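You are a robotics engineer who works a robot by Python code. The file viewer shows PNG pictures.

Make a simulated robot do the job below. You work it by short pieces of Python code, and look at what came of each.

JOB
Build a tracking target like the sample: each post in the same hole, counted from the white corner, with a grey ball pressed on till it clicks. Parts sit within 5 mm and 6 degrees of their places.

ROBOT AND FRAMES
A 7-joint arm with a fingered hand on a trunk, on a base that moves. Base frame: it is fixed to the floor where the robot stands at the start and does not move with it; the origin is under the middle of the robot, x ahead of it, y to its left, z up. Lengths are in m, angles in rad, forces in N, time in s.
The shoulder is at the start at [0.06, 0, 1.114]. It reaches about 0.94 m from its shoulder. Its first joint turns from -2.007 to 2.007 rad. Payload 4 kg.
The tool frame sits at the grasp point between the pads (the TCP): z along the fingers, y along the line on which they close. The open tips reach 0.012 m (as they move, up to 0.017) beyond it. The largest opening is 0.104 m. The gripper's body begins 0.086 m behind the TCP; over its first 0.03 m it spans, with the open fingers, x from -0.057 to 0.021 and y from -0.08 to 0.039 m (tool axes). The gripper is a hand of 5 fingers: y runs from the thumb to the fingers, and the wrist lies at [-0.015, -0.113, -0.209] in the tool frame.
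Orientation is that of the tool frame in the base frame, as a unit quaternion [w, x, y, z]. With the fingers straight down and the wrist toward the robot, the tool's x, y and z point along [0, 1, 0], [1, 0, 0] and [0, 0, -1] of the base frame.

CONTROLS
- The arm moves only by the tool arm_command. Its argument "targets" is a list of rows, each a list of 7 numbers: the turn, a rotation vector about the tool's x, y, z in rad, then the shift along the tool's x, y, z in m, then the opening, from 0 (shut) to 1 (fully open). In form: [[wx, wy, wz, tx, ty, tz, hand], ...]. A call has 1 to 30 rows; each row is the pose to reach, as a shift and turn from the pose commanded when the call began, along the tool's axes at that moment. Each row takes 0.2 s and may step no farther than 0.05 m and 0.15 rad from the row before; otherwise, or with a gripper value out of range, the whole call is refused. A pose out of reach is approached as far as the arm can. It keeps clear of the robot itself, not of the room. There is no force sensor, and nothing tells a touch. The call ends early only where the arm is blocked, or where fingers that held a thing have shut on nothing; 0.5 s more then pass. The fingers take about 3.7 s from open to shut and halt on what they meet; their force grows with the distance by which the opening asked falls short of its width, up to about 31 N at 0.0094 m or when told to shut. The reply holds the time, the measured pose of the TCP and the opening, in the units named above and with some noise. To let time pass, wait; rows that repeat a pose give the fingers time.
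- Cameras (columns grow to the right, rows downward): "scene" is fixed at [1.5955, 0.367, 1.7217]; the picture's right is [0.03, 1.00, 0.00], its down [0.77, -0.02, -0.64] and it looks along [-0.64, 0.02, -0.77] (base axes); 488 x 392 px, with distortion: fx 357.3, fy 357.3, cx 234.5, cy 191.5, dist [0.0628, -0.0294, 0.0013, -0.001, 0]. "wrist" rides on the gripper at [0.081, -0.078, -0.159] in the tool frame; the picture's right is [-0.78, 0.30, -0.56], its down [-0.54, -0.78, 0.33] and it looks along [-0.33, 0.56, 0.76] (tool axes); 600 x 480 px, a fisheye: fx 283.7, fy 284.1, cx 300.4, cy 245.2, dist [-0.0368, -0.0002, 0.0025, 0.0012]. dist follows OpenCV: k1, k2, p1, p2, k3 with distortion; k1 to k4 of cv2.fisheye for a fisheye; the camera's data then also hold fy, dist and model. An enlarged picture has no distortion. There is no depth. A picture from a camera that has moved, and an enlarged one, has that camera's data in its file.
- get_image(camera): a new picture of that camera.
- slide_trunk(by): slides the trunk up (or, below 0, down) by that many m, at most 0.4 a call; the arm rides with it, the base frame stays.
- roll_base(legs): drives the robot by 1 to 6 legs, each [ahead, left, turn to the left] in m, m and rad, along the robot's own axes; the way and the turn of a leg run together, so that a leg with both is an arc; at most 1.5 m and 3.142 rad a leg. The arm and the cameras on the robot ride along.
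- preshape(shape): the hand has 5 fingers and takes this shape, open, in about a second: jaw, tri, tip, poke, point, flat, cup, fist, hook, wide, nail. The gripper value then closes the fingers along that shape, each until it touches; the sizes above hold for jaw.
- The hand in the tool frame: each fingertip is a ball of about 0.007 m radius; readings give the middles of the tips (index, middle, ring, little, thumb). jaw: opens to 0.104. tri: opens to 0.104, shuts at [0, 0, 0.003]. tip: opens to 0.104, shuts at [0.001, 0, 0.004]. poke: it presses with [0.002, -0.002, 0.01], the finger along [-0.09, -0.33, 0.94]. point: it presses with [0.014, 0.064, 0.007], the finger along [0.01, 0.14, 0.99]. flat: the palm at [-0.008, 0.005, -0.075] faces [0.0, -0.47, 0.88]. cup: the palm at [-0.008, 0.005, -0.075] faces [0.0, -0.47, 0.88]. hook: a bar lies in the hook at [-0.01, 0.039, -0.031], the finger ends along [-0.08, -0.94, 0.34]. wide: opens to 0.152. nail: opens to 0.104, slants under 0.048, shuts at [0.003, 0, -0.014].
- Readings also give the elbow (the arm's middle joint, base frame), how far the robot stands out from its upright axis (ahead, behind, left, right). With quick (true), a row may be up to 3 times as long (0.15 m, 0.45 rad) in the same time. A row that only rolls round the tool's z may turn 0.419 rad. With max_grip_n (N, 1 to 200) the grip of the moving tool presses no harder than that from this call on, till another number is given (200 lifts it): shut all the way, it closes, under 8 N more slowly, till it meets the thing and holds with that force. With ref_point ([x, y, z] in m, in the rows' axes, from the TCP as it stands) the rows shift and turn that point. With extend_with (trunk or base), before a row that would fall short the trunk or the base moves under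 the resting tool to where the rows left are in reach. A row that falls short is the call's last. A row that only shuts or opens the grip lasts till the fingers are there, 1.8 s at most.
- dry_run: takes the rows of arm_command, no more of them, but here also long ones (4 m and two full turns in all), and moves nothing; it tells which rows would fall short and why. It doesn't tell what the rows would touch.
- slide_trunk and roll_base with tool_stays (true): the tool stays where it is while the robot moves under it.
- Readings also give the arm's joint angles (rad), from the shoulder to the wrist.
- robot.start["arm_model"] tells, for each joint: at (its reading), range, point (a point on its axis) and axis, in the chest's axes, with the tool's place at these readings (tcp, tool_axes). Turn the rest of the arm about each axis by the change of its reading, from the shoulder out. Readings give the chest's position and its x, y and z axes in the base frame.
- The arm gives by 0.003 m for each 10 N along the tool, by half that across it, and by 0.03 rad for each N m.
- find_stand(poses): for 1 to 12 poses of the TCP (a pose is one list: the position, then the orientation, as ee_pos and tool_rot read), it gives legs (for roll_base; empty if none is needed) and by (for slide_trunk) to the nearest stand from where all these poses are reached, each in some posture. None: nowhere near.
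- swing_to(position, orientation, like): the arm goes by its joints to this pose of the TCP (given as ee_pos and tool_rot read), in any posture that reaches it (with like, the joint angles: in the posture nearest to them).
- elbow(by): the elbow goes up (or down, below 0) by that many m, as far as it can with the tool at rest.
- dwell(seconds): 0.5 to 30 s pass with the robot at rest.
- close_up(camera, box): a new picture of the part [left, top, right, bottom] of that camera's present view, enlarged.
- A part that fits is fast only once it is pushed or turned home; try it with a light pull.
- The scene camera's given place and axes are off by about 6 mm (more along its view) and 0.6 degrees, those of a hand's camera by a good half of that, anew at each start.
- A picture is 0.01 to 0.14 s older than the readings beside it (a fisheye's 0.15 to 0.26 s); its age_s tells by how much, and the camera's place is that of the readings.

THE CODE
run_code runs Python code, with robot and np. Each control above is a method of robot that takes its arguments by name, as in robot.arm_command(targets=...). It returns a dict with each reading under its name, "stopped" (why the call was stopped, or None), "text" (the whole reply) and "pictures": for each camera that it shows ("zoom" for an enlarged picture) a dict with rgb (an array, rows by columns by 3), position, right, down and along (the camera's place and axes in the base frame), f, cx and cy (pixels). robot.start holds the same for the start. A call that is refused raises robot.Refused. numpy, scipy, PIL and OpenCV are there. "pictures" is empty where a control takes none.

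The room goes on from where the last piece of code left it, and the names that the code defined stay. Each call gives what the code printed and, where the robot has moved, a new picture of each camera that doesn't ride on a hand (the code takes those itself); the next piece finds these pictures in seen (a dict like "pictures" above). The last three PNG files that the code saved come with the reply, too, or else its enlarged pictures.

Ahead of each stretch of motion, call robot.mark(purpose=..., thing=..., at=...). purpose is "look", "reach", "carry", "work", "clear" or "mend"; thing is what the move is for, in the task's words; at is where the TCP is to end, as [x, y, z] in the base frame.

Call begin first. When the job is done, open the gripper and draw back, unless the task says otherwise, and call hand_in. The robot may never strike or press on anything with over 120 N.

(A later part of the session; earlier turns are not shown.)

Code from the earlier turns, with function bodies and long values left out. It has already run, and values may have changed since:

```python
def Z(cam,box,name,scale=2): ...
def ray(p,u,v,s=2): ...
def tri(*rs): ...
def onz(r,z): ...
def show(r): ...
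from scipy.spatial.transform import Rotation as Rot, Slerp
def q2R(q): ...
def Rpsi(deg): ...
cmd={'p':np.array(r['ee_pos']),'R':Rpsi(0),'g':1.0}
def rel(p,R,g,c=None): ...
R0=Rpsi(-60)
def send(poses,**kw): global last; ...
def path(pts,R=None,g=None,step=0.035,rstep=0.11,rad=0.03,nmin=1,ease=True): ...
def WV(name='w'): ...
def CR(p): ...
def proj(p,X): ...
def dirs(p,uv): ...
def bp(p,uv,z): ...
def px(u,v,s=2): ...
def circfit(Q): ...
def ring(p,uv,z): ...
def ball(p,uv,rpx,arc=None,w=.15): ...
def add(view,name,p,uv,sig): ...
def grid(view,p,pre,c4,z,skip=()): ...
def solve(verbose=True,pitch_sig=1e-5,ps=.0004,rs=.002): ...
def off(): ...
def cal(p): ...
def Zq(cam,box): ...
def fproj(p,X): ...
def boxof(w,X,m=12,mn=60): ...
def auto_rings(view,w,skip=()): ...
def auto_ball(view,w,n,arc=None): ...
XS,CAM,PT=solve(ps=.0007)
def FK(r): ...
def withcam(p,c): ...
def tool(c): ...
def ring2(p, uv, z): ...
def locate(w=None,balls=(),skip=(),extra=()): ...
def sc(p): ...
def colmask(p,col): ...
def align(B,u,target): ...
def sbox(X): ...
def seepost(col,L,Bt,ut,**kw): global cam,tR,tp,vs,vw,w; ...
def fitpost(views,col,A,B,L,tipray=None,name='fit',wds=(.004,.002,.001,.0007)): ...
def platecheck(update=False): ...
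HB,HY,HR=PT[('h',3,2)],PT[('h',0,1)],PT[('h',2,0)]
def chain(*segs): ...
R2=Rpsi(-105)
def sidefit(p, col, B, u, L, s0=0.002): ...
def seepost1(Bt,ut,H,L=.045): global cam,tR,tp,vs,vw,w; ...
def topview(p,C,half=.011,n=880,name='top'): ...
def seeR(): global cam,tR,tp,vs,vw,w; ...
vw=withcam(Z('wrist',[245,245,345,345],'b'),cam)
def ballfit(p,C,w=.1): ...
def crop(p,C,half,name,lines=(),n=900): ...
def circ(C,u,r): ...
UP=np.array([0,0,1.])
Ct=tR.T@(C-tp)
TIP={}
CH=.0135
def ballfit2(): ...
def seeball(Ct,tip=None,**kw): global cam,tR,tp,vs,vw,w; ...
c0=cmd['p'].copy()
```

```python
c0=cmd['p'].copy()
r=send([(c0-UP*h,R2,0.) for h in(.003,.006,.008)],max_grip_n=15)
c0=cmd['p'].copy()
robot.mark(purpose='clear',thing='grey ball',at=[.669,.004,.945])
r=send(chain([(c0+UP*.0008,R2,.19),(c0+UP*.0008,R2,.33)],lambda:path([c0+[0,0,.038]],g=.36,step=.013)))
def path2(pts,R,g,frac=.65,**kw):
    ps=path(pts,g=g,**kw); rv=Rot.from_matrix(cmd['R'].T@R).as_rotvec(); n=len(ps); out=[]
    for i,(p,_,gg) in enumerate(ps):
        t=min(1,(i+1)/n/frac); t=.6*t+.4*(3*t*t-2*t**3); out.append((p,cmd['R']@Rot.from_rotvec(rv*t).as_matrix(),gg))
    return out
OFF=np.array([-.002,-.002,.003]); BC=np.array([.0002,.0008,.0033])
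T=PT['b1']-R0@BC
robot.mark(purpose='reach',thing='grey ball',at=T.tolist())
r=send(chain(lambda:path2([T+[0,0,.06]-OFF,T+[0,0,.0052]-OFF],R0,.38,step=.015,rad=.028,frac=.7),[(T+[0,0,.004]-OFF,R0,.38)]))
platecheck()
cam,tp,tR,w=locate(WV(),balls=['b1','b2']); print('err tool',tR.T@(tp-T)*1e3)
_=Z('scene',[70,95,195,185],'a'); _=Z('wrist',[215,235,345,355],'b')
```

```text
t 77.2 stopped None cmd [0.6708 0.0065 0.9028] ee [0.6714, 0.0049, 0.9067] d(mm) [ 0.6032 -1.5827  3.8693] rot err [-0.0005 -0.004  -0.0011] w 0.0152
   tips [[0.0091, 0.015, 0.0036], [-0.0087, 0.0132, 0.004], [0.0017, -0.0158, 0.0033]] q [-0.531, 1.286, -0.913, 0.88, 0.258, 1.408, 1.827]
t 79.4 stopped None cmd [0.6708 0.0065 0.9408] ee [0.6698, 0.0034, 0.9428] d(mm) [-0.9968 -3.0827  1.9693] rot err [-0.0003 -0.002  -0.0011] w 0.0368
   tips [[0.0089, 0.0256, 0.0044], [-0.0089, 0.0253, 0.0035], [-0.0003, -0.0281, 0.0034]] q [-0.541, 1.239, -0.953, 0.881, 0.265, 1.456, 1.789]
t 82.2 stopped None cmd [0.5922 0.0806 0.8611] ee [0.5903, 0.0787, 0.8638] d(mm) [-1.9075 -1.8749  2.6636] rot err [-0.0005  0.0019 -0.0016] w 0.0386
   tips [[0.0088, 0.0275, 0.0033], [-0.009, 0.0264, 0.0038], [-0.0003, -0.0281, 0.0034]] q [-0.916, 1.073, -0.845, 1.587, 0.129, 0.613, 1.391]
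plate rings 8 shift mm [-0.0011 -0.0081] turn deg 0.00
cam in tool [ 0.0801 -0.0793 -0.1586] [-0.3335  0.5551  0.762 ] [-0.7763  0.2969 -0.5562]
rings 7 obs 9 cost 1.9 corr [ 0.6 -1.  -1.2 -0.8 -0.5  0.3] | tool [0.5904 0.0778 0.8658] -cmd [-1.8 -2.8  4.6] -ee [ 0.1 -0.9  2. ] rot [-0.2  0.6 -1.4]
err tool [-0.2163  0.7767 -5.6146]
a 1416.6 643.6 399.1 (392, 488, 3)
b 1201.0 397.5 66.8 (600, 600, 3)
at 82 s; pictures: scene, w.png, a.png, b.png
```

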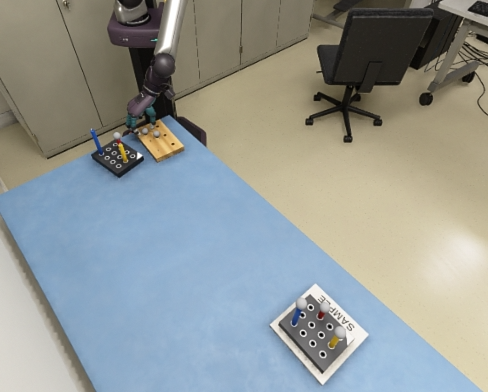

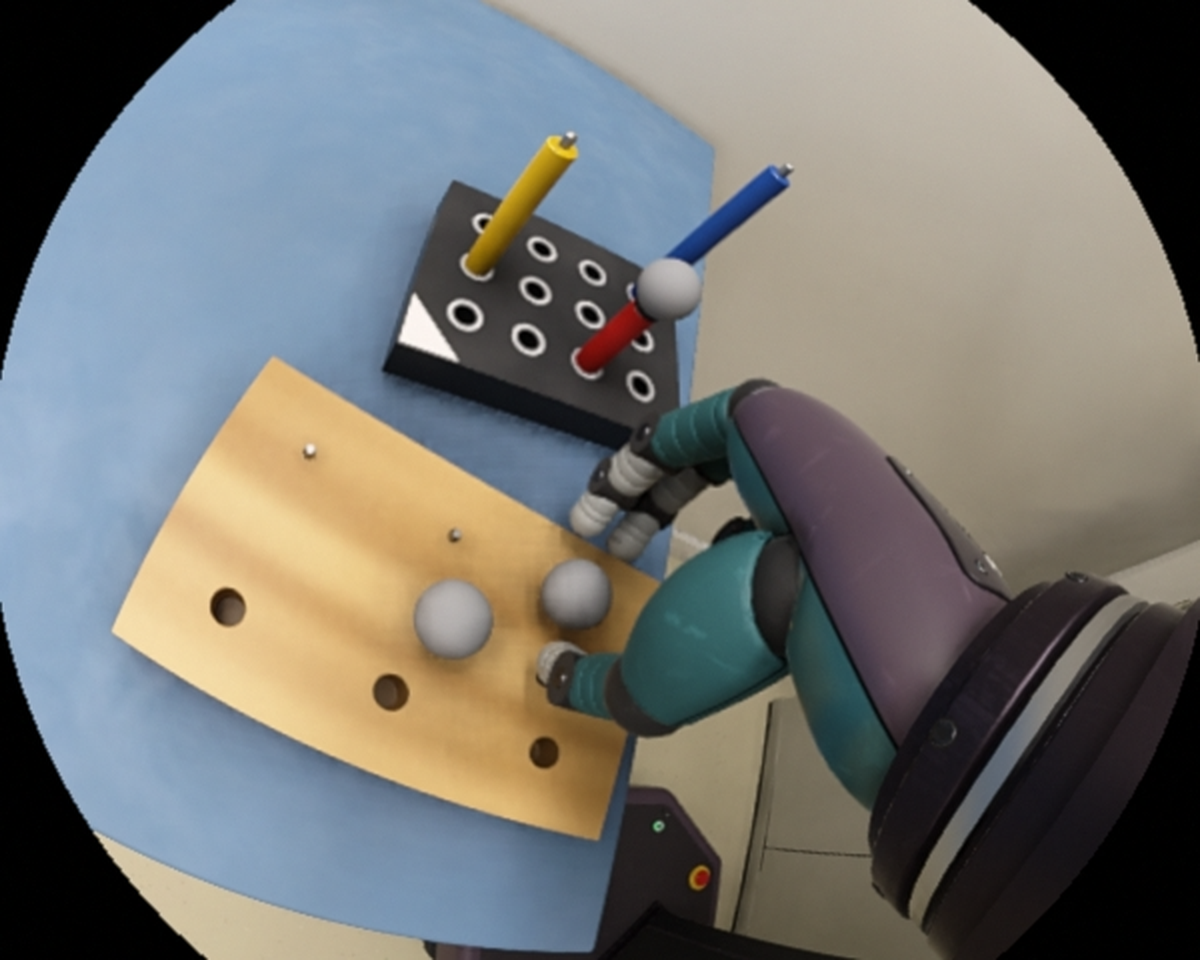

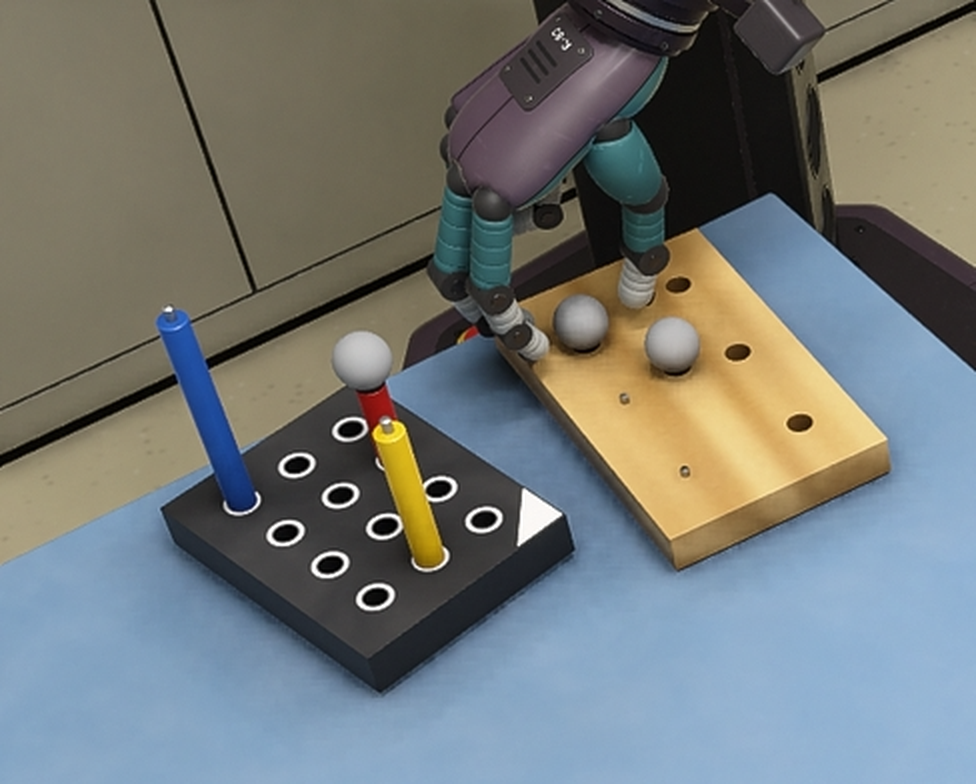

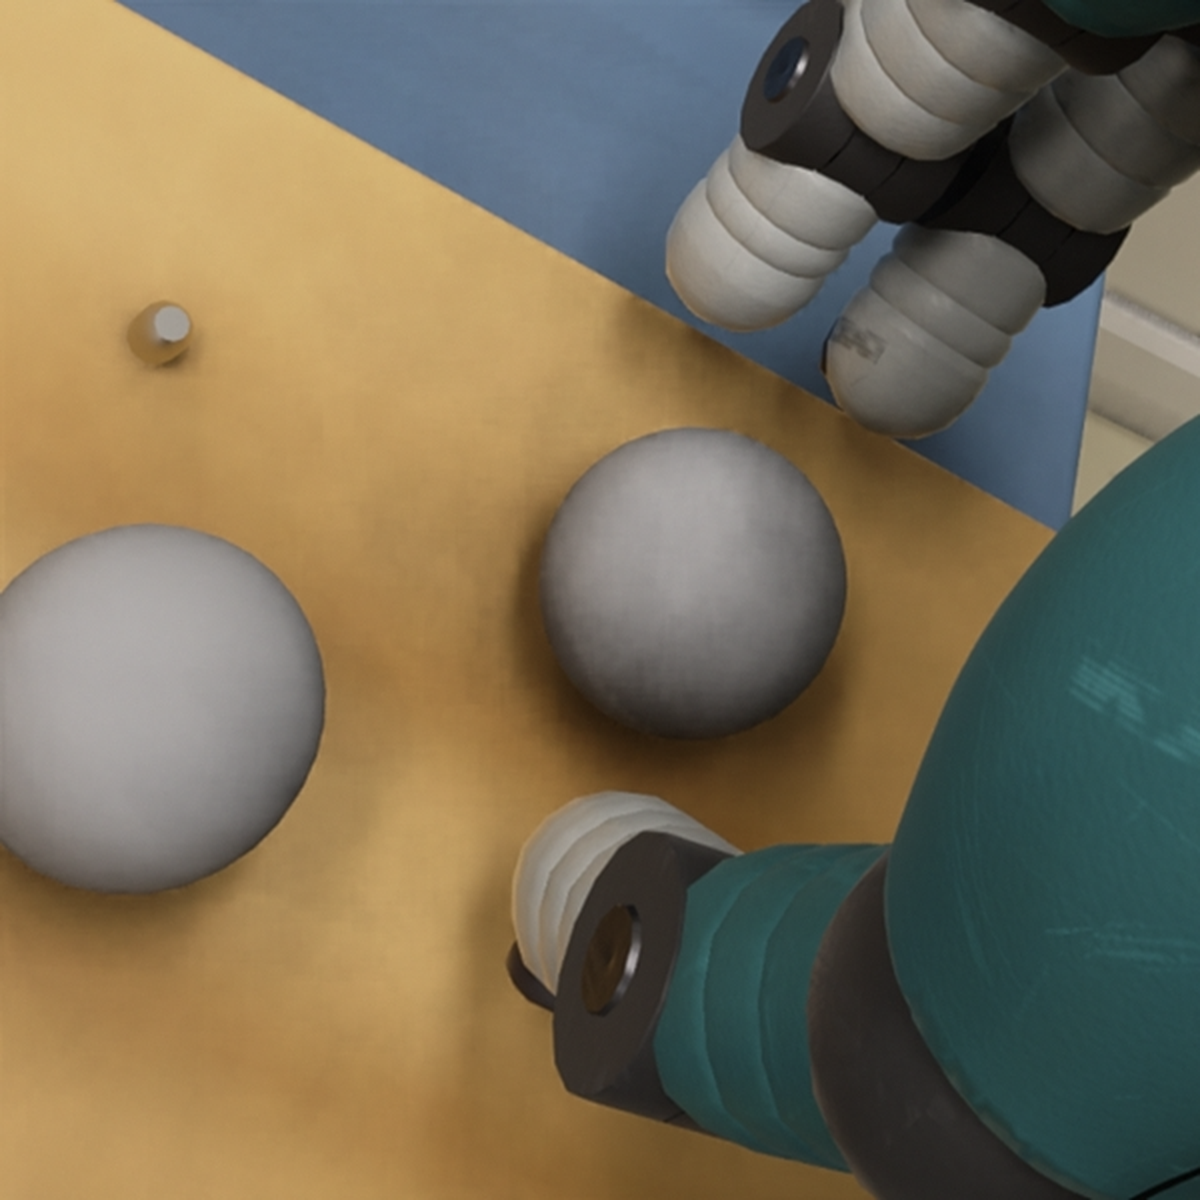

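```python
def checkdone(col,H,L):
    pw=withcam(Zq('wrist',boxof(w,[H,H+[0,0,L+.028]],m=16,mn=100)),cam); ps_=sc(Zq('scene',sbox(H+[0,0,L/2+.01])))
    C0=H+[0,0,L+.0134]; (a,n1),(b,n2)=ballfit(ps_,C0),ballfit(pw,C0); C,e=tri(a,b); print(col,'ball - place (mm)',(C-C0)*1e3,e,n1,n2)
    crop(pw,C0-UP*.012,.04,'done'+col)
checkdone('R',HR,.045)
c0=cmd['p'].copy(); p1=c0+(T-tp)*[.7,.7,1]+[0,0,.0005]
r=send([(c0+(p1-c0)*.65,R0,.335),(p1,R0,.29),(p1,R0,0.)],max_grip_n=15)
C,Cw=seeball(BC,balls=['b2']); print((C-PT['b1'])*1e3)
```

```text
R ball - place (mm) [ 0.44    0.114  -0.1655] [0.1, 0.1] 106 106
t 84.2 stopped None cmd [0.5921 0.0811 0.856 ] ee [0.5898, 0.0793, 0.8589] d(mm) [-2.265  -1.8209  2.8783] rot err [-0.0005  0.0019 -0.0016] w 0.0177
   tips [[0.0082, 0.0161, 0.0044], [-0.0108, 0.015, 0.0046], [0.0001, -0.0149, 0.0029]] q [-0.915, 1.086, -0.84, 1.587, 0.133, 0.604, 1.395]
rings 7 obs 8 cost 0.6 corr [-0.5  1.  -0.6  0.8 -1.9  0.4] | tool [0.5899 0.0786 0.8598] -cmd [-2.1 -2.5  3.7] -ee [ 0.1 -0.7  0.9] rot [ 0.5  0.5 -0.8]
ball stereo [0.5913 0.0774 0.8579] [0.02, 0.02] (np.int64(102), np.int64(78)) in tool [0.0005 0.0018 0.0019] | wrist ray only, in tool [0.0002 0.0021 0.0026]
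[ 0.4701 -0.6275  1.0161]
at 84 s; pictures: scene, doneR.png, a.png, b.png
```

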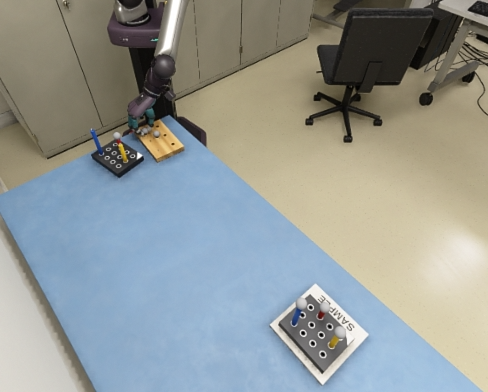

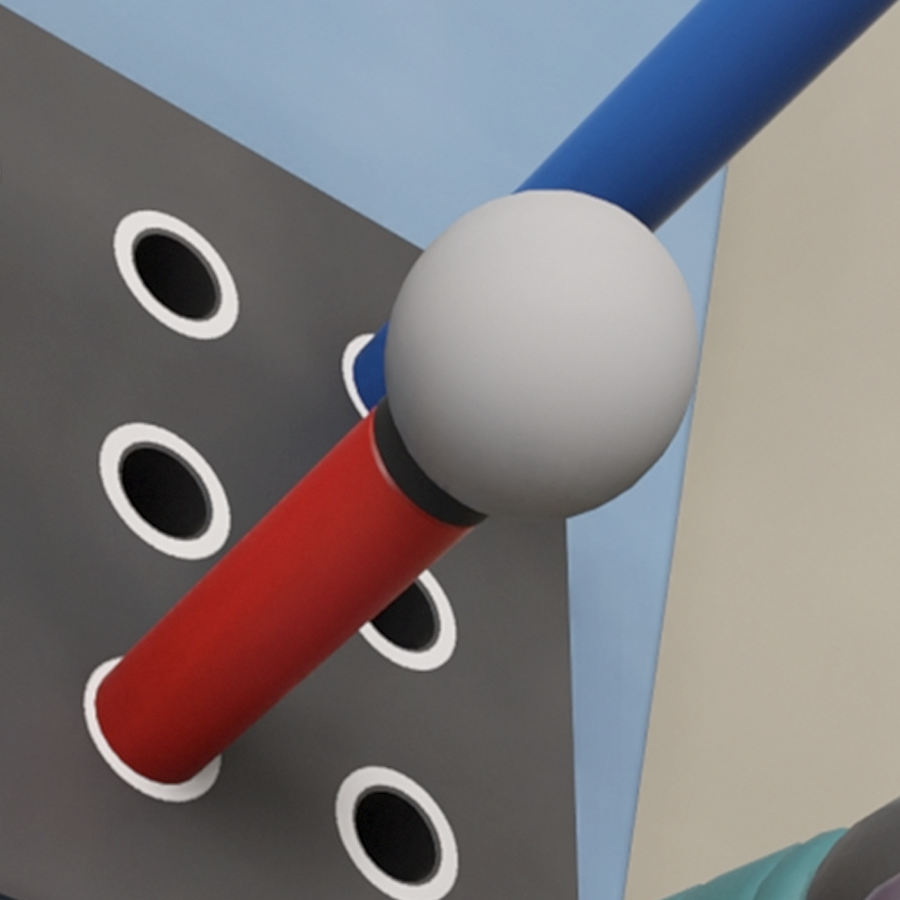

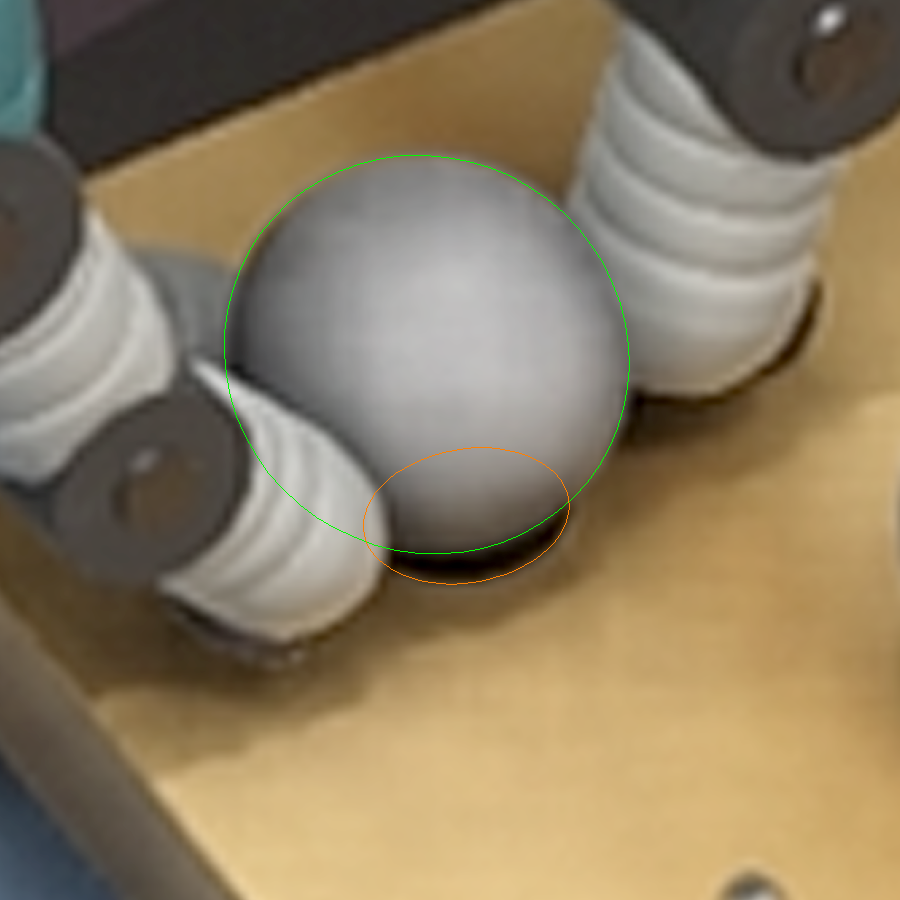

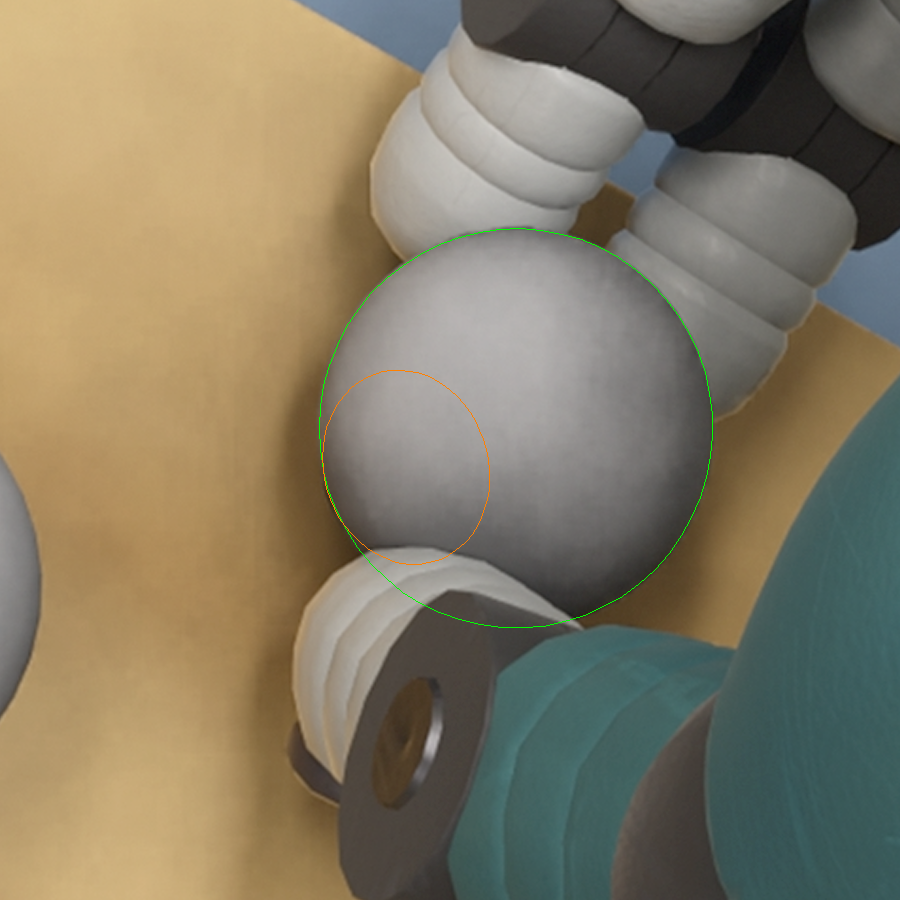

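```python
Ct=tR.T@(C-tp)
dlt=TIP['Y']+UP*CH-C; c0=cmd['p'].copy(); e=np.array([.0003,0,-.0005])
robot.mark(purpose='carry',thing='grey ball',at=(tp+dlt-UP*.0068).tolist())
r=send(chain(lambda:path([c0+[0,0,.095],c0+dlt+e+[0,0,.022],c0+dlt+e+[0,0,.0045]],step=.019,rad=.035),[(c0+dlt+e+[0,0,.0033],R0,0.),(c0+dlt+e+[0,0,.003],R0,0.)]))
C,Cw=seeball(Ct,TIP['Y'])
```

```text
t 87.4 stopped None cmd [0.7319 0.0328 0.9429] ee [0.7291, 0.0304, 0.9443] d(mm) [-2.8449 -2.3585  1.4267] rot err [-0.0005  0.0019 -0.0016] w 0.0158
   tips [[0.0082, 0.0161, 0.0044], [-0.0108, 0.015, 0.0046], [-0.0011, -0.0153, 0.0024]] q [-0.559, 1.131, -0.808, 1.019, 0.126, 0.927, 1.208]
rings 3 obs 3 cost 0.5 corr [ 0.5 -0.9  1.3 -0.5 -0.2  1.9] | tool [0.7295 0.0293 0.9461] -cmd [-2.4 -3.5  3.2] -ee [ 0.4 -1.1  1.8] rot [ 0.1  2.3 -1. ]
ball stereo [0.73   0.0285 0.9436] [0.3, 0.3] (np.int64(96), np.int64(92)) in tool [0.     0.0008 0.0024] | wrist ray only, in tool [-0.      0.0009  0.0021]
socket-tip: stereo [-0.8561 -0.4541  1.4093] wrist [-0.8803 -0.5458  1.7899] scene [-0.6487 -0.1641  1.3712]
at 87 s; pictures: scene, a.png, b.png
```

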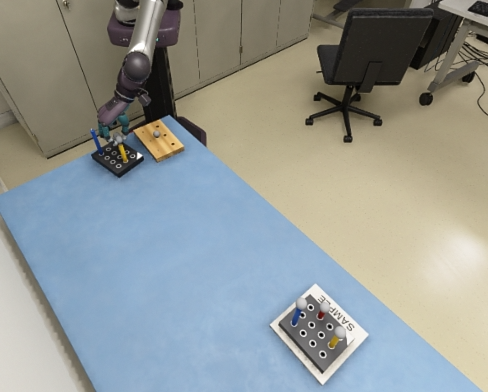

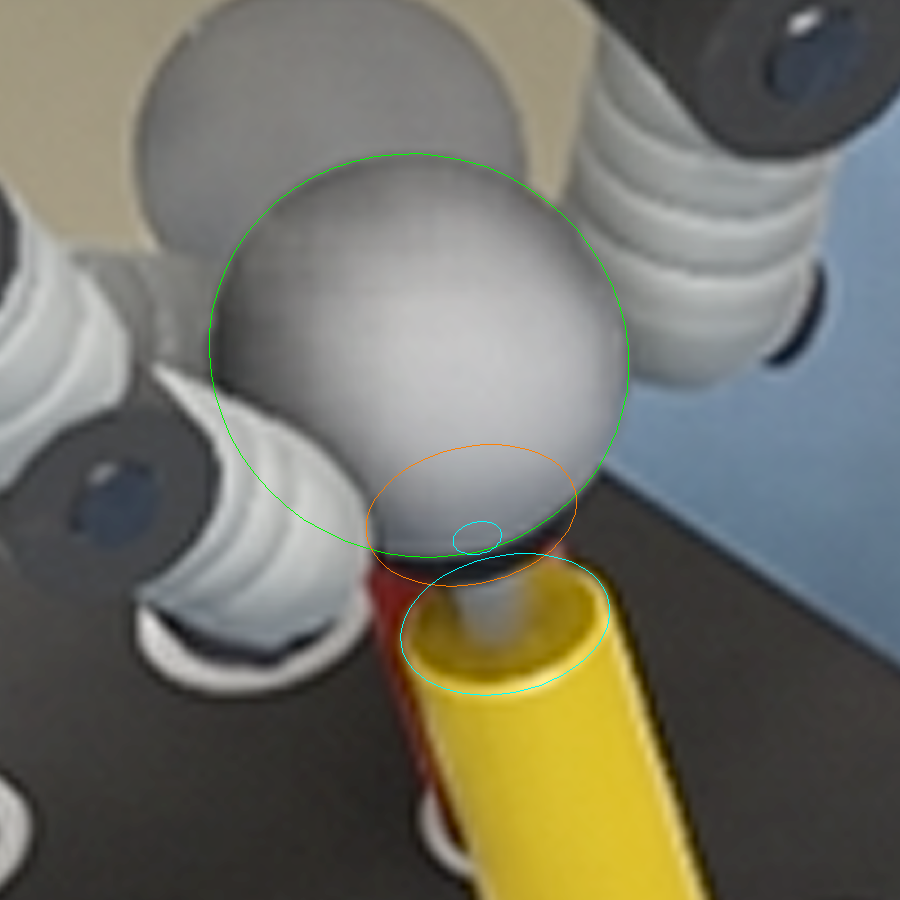

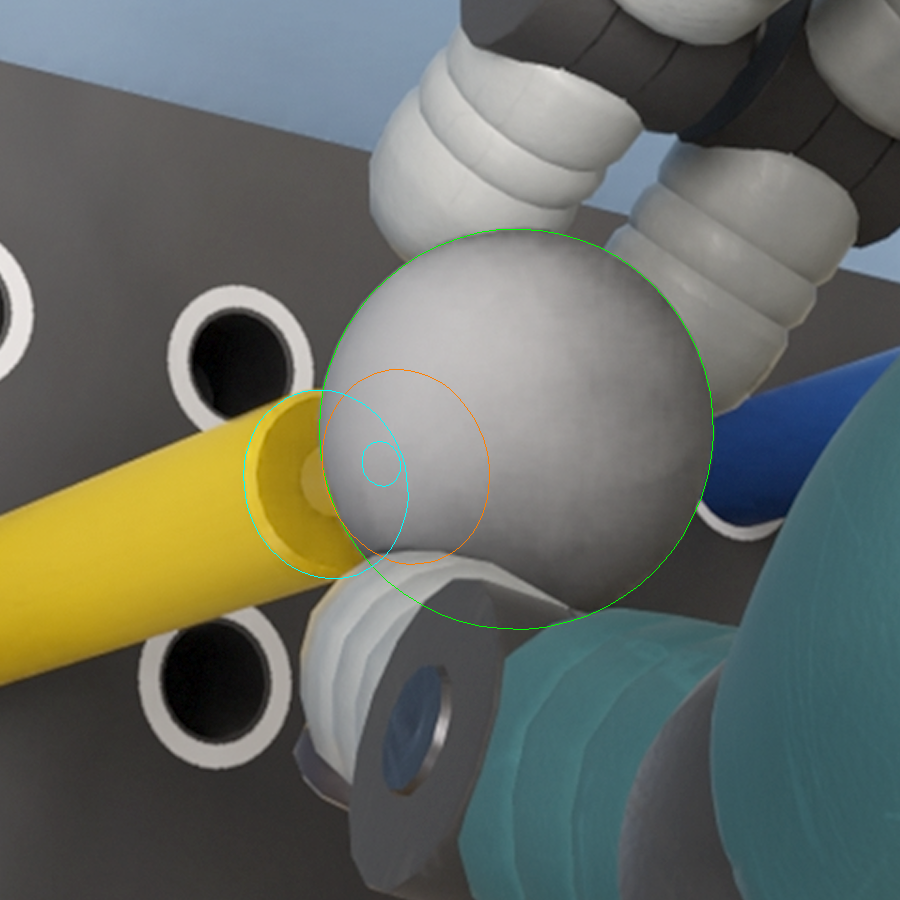

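```python
Ct=tR.T@(Cw-tp)
c0=cmd['p']+[.0008,.0003,0]
robot.mark(purpose='work',thing='grey ball',at=(tp-UP*.0085).tolist())
r=send([(c0-UP*h,R0,0.) for h in(.0006,.0025,.0048,.0065,.007)])
C,Cw=seeball(Ct,TIP['Y'])
```

```text
t 88.9 stopped None cmd [0.7327 0.0331 0.9359] ee [0.7292, 0.0327, 0.938] d(mm) [-3.5449 -0.3585  2.1267] rot err [-0.0005  0.0019 -0.0016] w 0.0159
   tips [[0.0082, 0.0161, 0.0044], [-0.0108, 0.015, 0.0046], [-0.0011, -0.0153, 0.0024]] q [-0.559, 1.145, -0.805, 1.012, 0.127, 0.922, 1.216]
rings 3 obs 3 cost 0.3 corr [-0.1 -1.1 -0.6  0.   0.6  0.5] | tool [0.7307 0.0313 0.9389] -cmd [-2.  -1.7  3.1] -ee [ 1.5 -1.4  0.9] rot [-0.1 -0.2 -0.4]
ball stereo [0.7312 0.0306 0.9367] [0.16, 0.16] (np.int64(93), np.int64(93)) in tool [0.0001 0.0009 0.0022] | wrist ray only, in tool [0.     0.001  0.0021]
socket-tip: stereo [ 0.4068  1.588  -5.4899] wrist [ 0.3837  1.5066 -5.3279] scene [ 0.4896  1.7343 -5.5394]
at 89 s; pictures: scene, a.png, b.png
```

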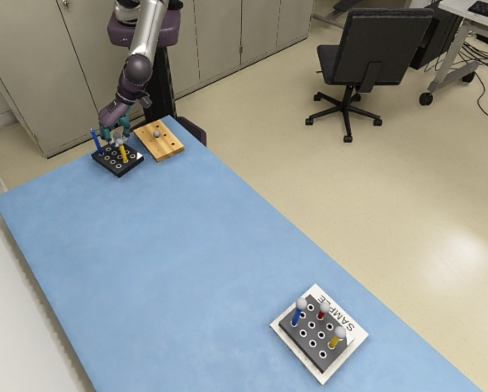

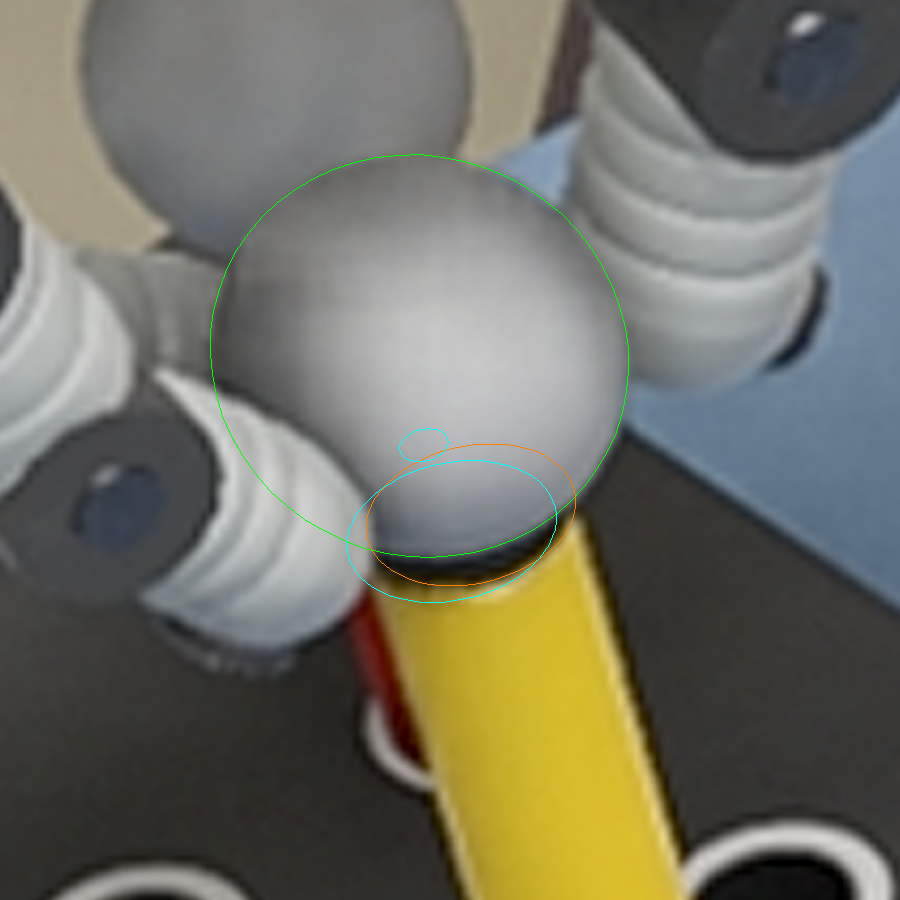

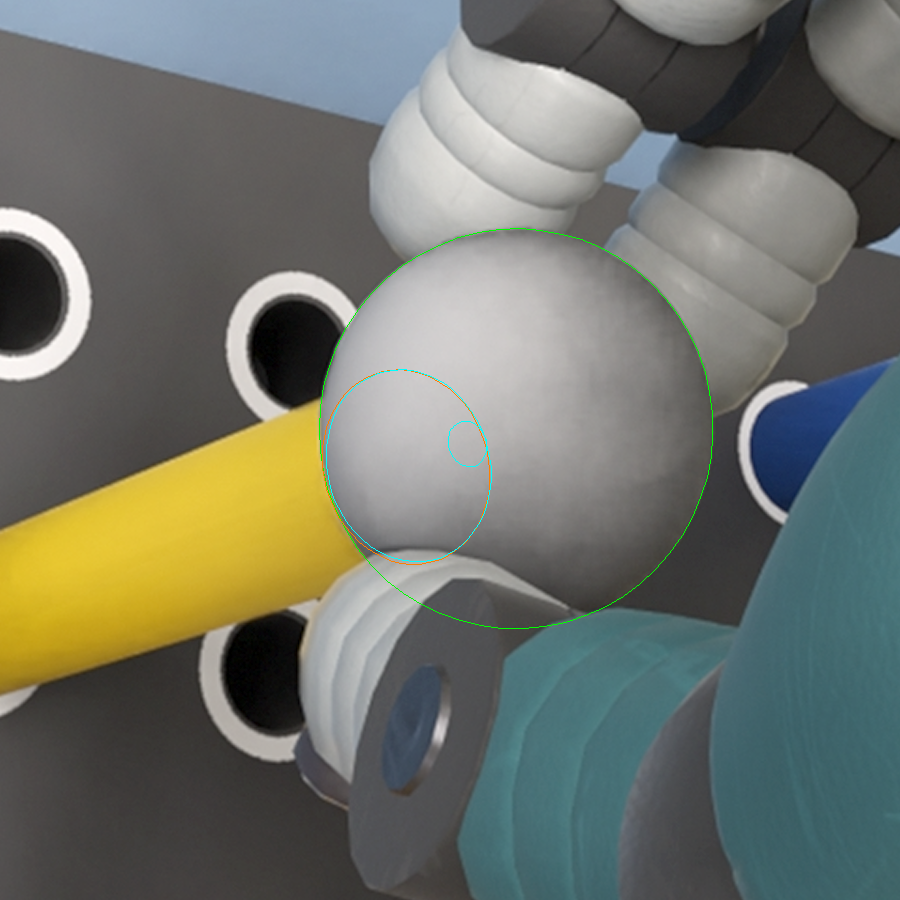

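```python
c0=cmd['p']+[-.0002,-.001,0]; cY=c0.copy()
r=send([(c0-UP*h,R0,0.) for h in(.0015,.0035,.0055,.007,.008)],max_grip_n=28)
C,Cw=seeball(Ct,TIP['Y'])
if (C-UP*CH-TIP['Y'])[2]<-.0064 and (tR.T@(C-tp))[2]>-.001:
    r=send([(c0+UP*h,R0,0.) for h in(-.004,0,.0028,.0035)])
    C,Cw=seeball(Ct,TIP['Y'])
pw=withcam(Zq('wrist',boxof(w,[HY],mn=100)),cam); topview(pw,HY); platecheck()
```

```text
t 90.1 stopped None cmd [0.7325 0.0321 0.9279] ee [0.7318, 0.0324, 0.9338] d(mm) [-0.7449  0.3415  5.9267] rot err [ 0.0024 -0.0014  0.0003] w 0.0141
   tips [[0.0084, 0.0164, 0.0039], [-0.0134, 0.0134, 0.003], [0.0001, -0.0145, 0.0018]] q [-0.553, 1.152, -0.801, 1.009, 0.129, 0.913, 1.218]
rings 3 obs 3 cost 0.1 corr [-0.7 -0.   0.1  0.1  0.2 -0.5] | tool [0.7311 0.031  0.9356] -cmd [-1.4 -1.1  7.8] -ee [-0.7 -1.4  1.8] rot [ 2.  -3.3  1.1]
ball stereo [0.7328 0.0284 0.9344] [0.14, 0.14] (np.int64(93), np.int64(86)) in tool [0.0002 0.0031 0.0012] | wrist ray only, in tool [0.0003 0.0029 0.0012]
socket-tip: stereo [ 1.9749 -0.6025 -7.8022] wrist [ 2.0269 -0.4077 -7.7551] scene [ 2.0298 -0.6776 -7.6443]
t 91.1 stopped None cmd [0.7325 0.0321 0.9394] ee [0.7305, 0.0317, 0.9414] d(mm) [-2.0449 -0.3585  2.0267] rot err [ 0.0019  0.0005 -0.0016] w 0.014
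   tips [[0.0084, 0.0164, 0.0039], [-0.0134, 0.0134, 0.003], [-0.0012, -0.0139, 0.0021]] q [-0.553, 1.14, -0.803, 1.011, 0.127, 0.925, 1.211]
rings 3 obs 3 cost 0.9 corr [-1.3 -0.8 -1.9  0.6  0.7  1.3] | tool [0.7309 0.03   0.9401] -cmd [-1.7 -2.   0.7] -ee [ 0.4 -1.7 -1.3] rot [ 2.6  1.1 -0.3]
ball stereo [0.7324 0.028  0.9393] [0.35, 0.35] (np.int64(92), np.int64(80)) in tool [0.0003 0.0025 0.0008] | wrist ray only, in tool [0.0003 0.0025 0.0014]
socket-tip: stereo [ 1.5719 -1.0033 -2.889 ] wrist [ 1.575  -1.0142 -3.5186] scene [ 1.2046 -1.3951 -2.9504]
plate rings 6 shift mm [0.0006 0.0047] turn deg -0.01
at 91 s; pictures: scene, a.png, b.png, top.png
```

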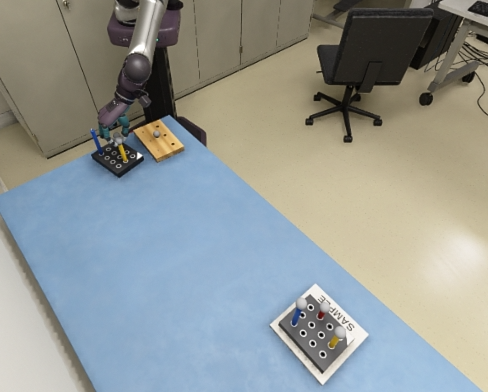

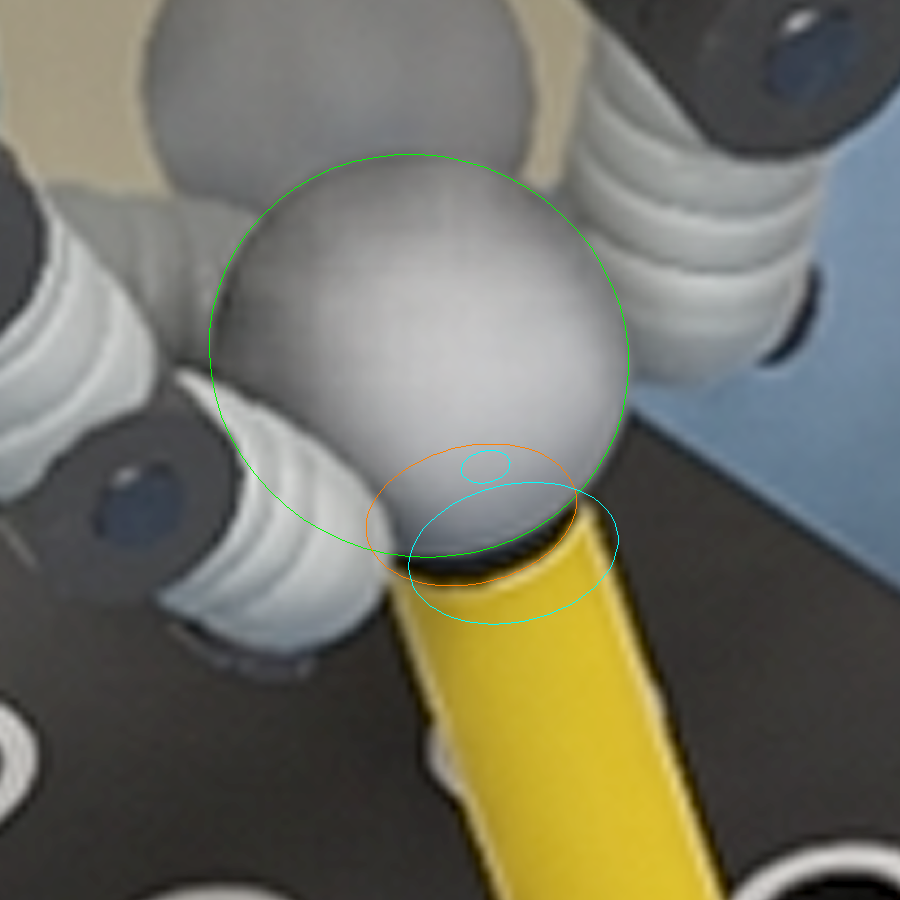

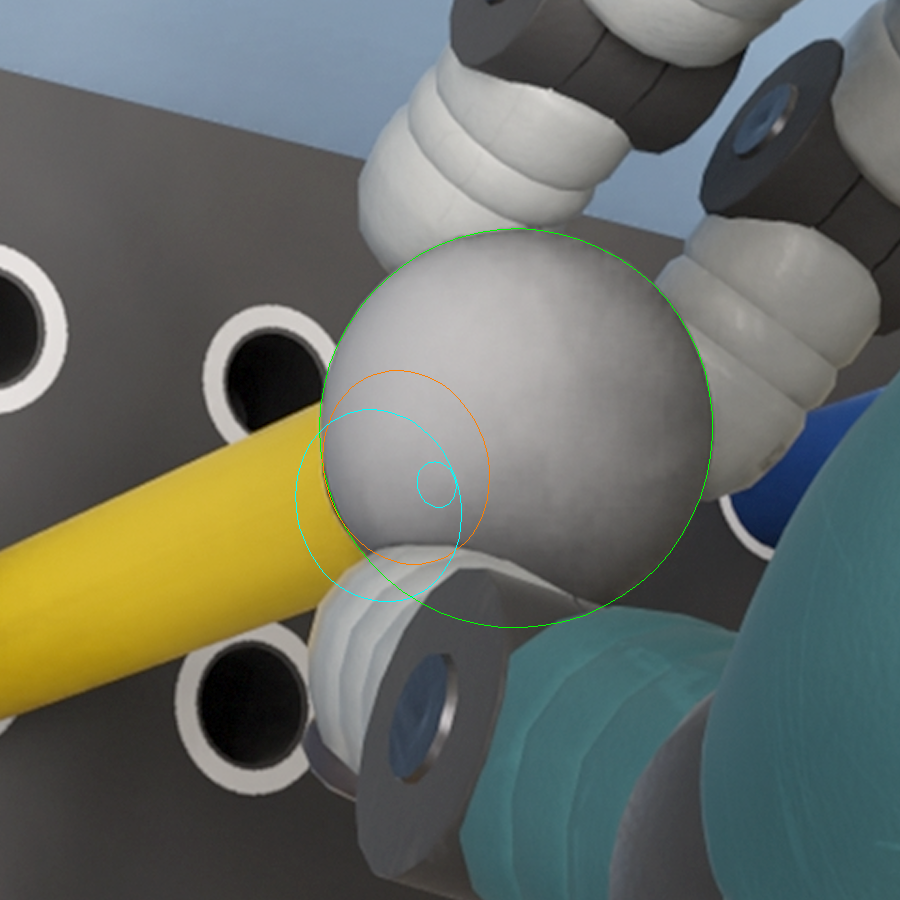

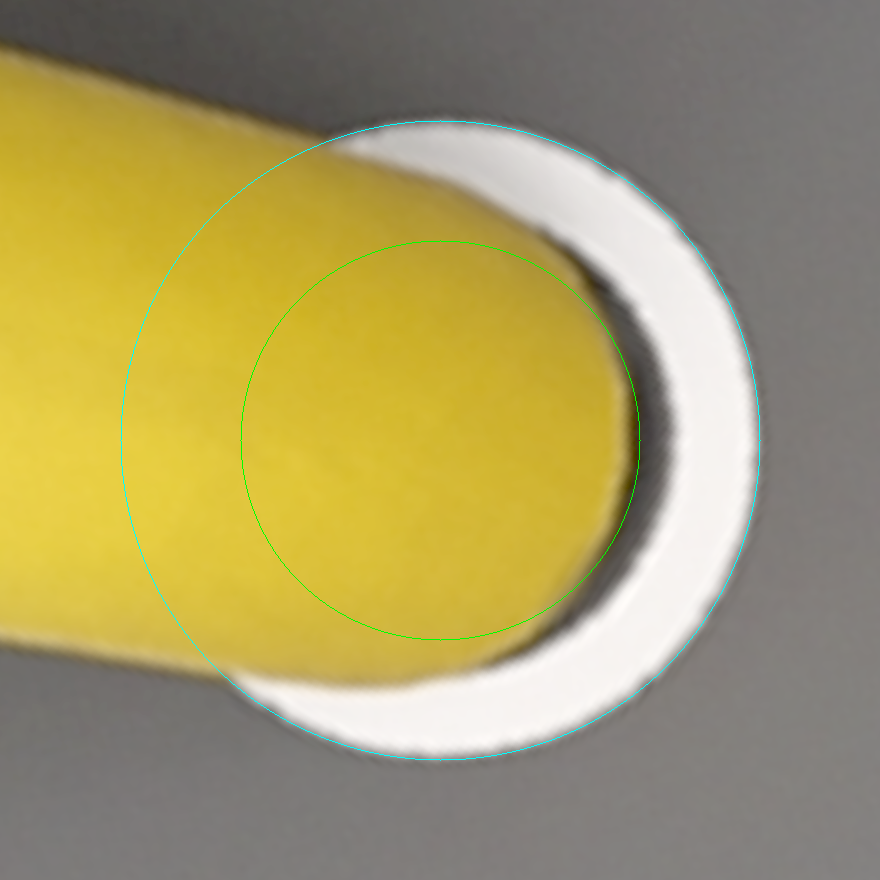

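```python
c0=cmd['p']+[-.001,.0005,0]
r=send([(c0-UP*h,R0,0.) for h in(.003,.006,.0078)],max_grip_n=15)
c0=cmd['p'].copy()
robot.mark(purpose='clear',thing='grey ball',at=[.730,.030,.975])
r=send(chain([(c0+UP*.0008,R0,.19),(c0+UP*.0008,R0,.33)],lambda:path([c0+[0,0,.04]],g=.36,step=.013)))
BC=np.array([.0002,.0008,.004])
T=PT['b2']-R0@BC
robot.mark(purpose='reach',thing='grey ball',at=T.tolist())
r=send(chain(lambda:path([T+[0,0,.085]-OFF,T+[0,0,.0052]-OFF],g=.38,step=.02,rad=.045),[(T+[0,0,.004]-OFF,R0,.38)]))
platecheck()
cam,tp,tR,w=locate(WV(),balls=['b2']); print('err tool',tR.T@(tp-T)*1e3)
checkdone('Y',HY,.075)
_=Z('scene',[70,95,195,185],'a')
```

```text
t 92.3 stopped None cmd [0.7315 0.0326 0.9316] ee [0.7309, 0.0313, 0.9339] d(mm) [-0.6449 -1.2585  2.3267] rot err [ 0.      0.     -0.0016] w 0.0152
   tips [[0.0102, 0.015, 0.0041], [-0.0094, 0.0142, 0.0045], [-0.002, -0.0149, 0.0028]] q [-0.553, 1.148, -0.801, 1.012, 0.127, 0.915, 1.216]
t 94.9 stopped None cmd [0.7315 0.0326 0.9716] ee [0.7307, 0.0317, 0.9739] d(mm) [-0.8449 -0.8585  2.3267] rot err [-0.0024  0.0014 -0.0016] w 0.0375
   tips [[0.0085, 0.0252, 0.0044], [-0.0092, 0.0258, 0.0037], [-0.0006, -0.027, 0.0033]] q [-0.557, 1.091, -0.812, 0.997, 0.113, 0.976, 1.19]
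t 97.8 stopped None cmd [0.6089 0.1243 0.8621] ee [0.607, 0.124, 0.8633] d(mm) [-1.9439 -0.2893  1.1715] rot err [-0.0024  0.0014 -0.0016] w 0.0391
   tips [[0.009, 0.0265, 0.004], [-0.0094, 0.0269, 0.0041], [-0.0006, -0.027, 0.0033]] q [-0.941, 1.124, -0.841, 1.454, 0.14, 0.726, 1.443]
plate rings 7 shift mm [ 0.0017 -0.005 ] turn deg -0.01
cam in tool [ 0.0793 -0.0774 -0.1571] [-0.3332  0.5544  0.7626] [-0.7761  0.298  -0.5557]
rings 6 obs 7 cost 0.5 corr [ 0.6  0.7  1.7  0.9 -0.8 -0. ] | tool [0.6074 0.1231 0.8663] -cmd [-1.6 -1.2  4.2] -ee [ 0.4 -0.9  3. ] rot [ 0.7  0.4 -1.2]
err tool [ 0.7553 -0.4707 -5.2114]
Y ball - place (mm) [ 0.1147 -0.0303 -0.0652] [0.07, 0.07] 116 119
a 1416.6 643.6 399.1 (392, 488, 3)
at 98 s; pictures: scene, w.png, doneY.png, a.png
```

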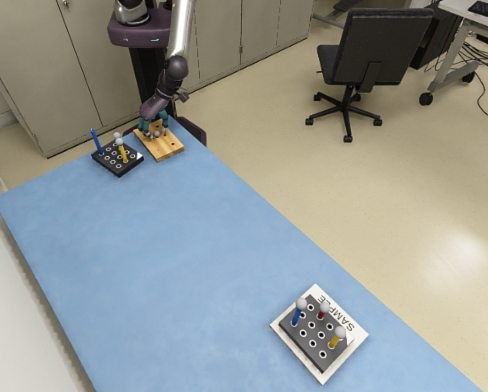

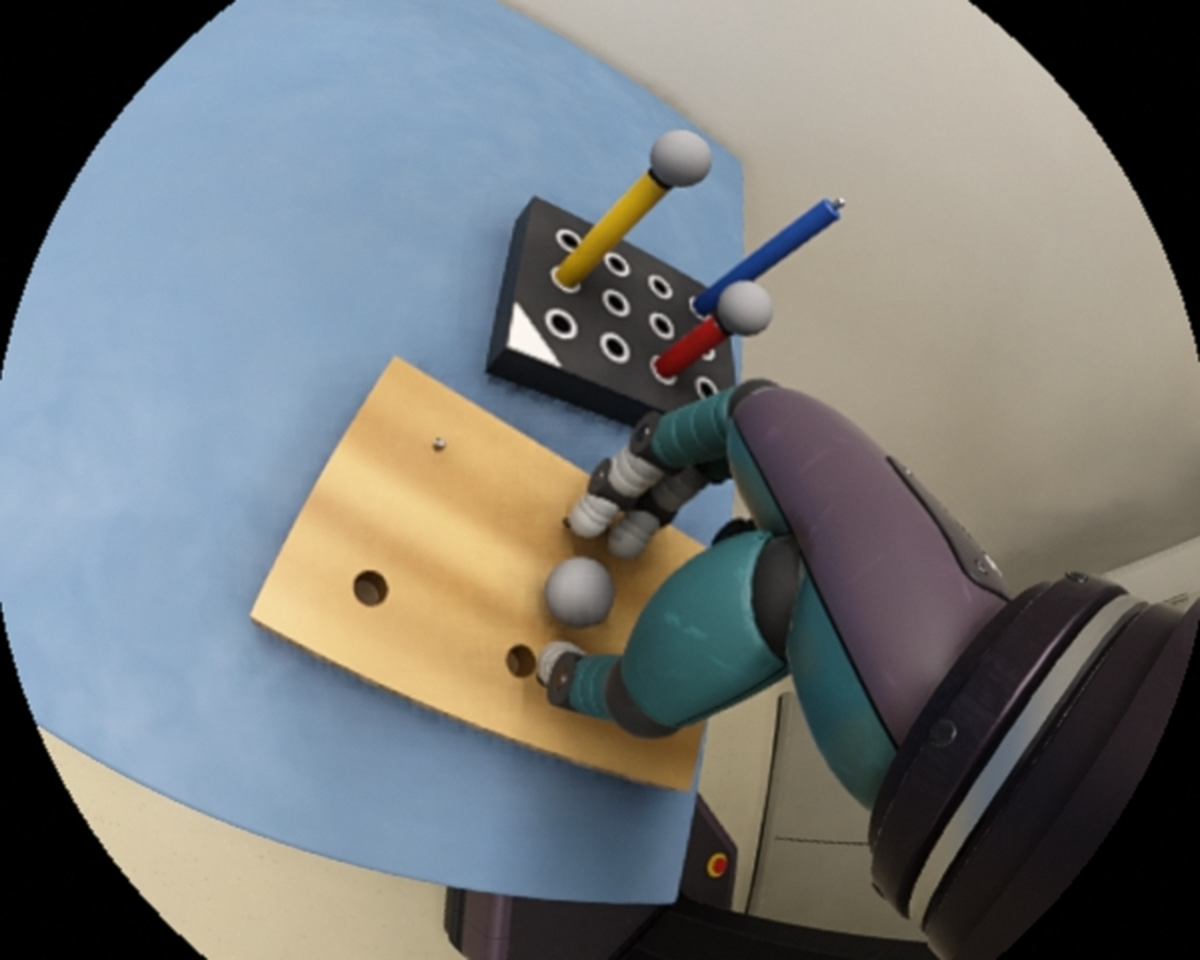

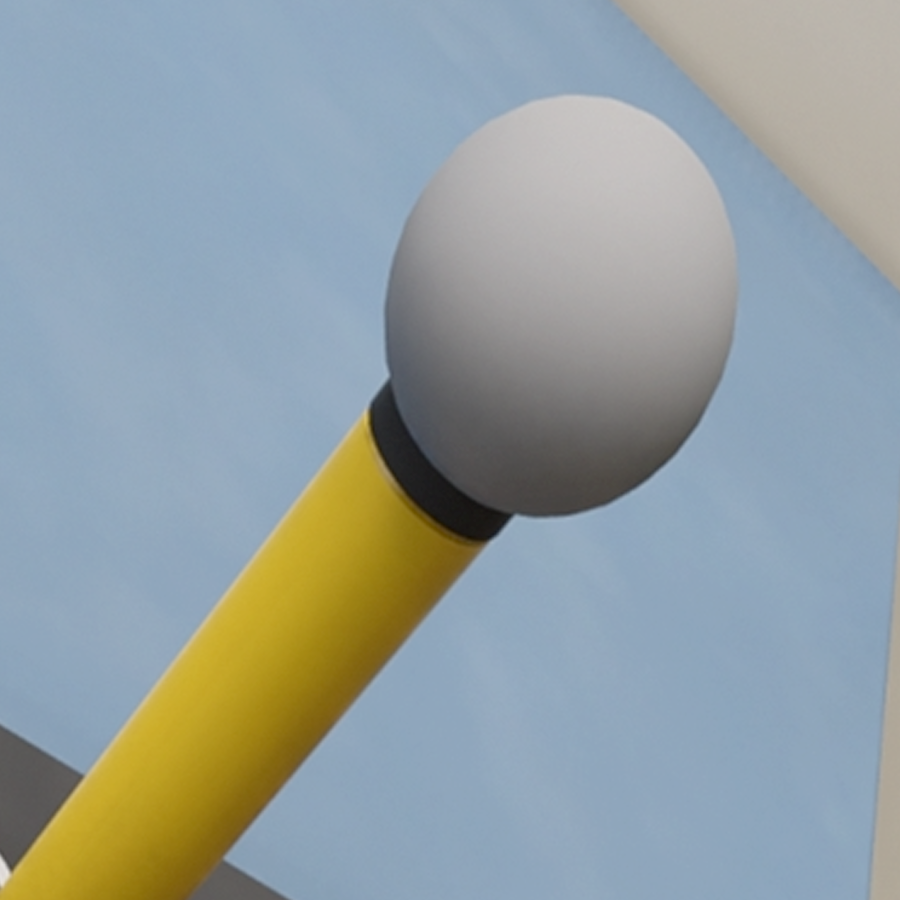

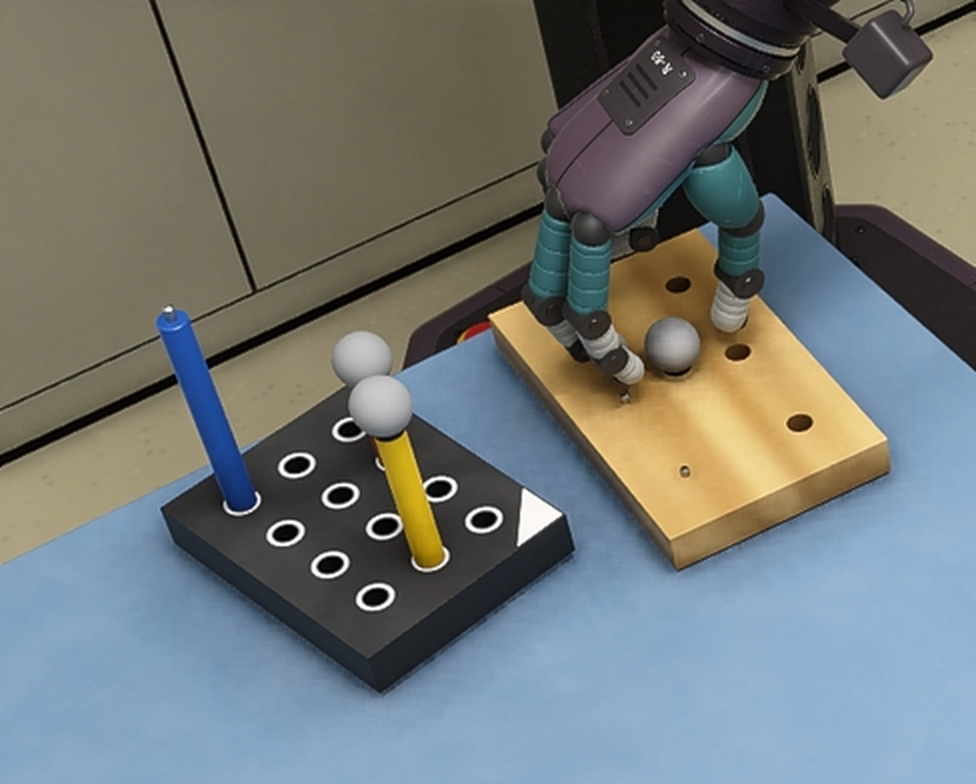

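```python
c0=cmd['p'].copy(); p1=c0+(T-tp)*[.7,.7,1]+[0,0,.0008]
r=send([(c0+(p1-c0)*.65,R0,.335),(p1,R0,.29),(p1,R0,0.)],max_grip_n=15)
C,Cw=seeball(np.array([.0002,.0012,.003])); print((C-PT['b2'])*1e3)
```

```text
t 100.0 stopped None cmd [0.6086 0.1237 0.8577] ee [0.6083, 0.1226, 0.8596] d(mm) [-0.3487 -1.1424  1.8832] rot err [-0.0024  0.0014 -0.0016] w 0.0171
   tips [[0.0087, 0.0154, 0.0036], [-0.0094, 0.0152, 0.0036], [-0.0007, -0.0165, 0.0028]] q [-0.937, 1.131, -0.838, 1.452, 0.141, 0.719, 1.443]
rings 7 obs 7 cost 0.5 corr [-0.2  0.5 -0.2  2.1 -1.6  1.2] | tool [0.6073 0.1222 0.8611] -cmd [-1.4 -1.6  3.4] -ee [-1.  -0.4  1.5] rot [ 0.7  0.3 -0.7]
ball stereo [0.6068 0.121  0.8574] [0.02, 0.02] (np.int64(94), np.int64(77)) in tool [-0.001   0.0008  0.0037] | wrist ray only, in tool [-0.0006  0.0005  0.003 ]
[-0.7129 -0.7353  0.3081]
at 100 s; pictures: scene, a.png, b.png
```

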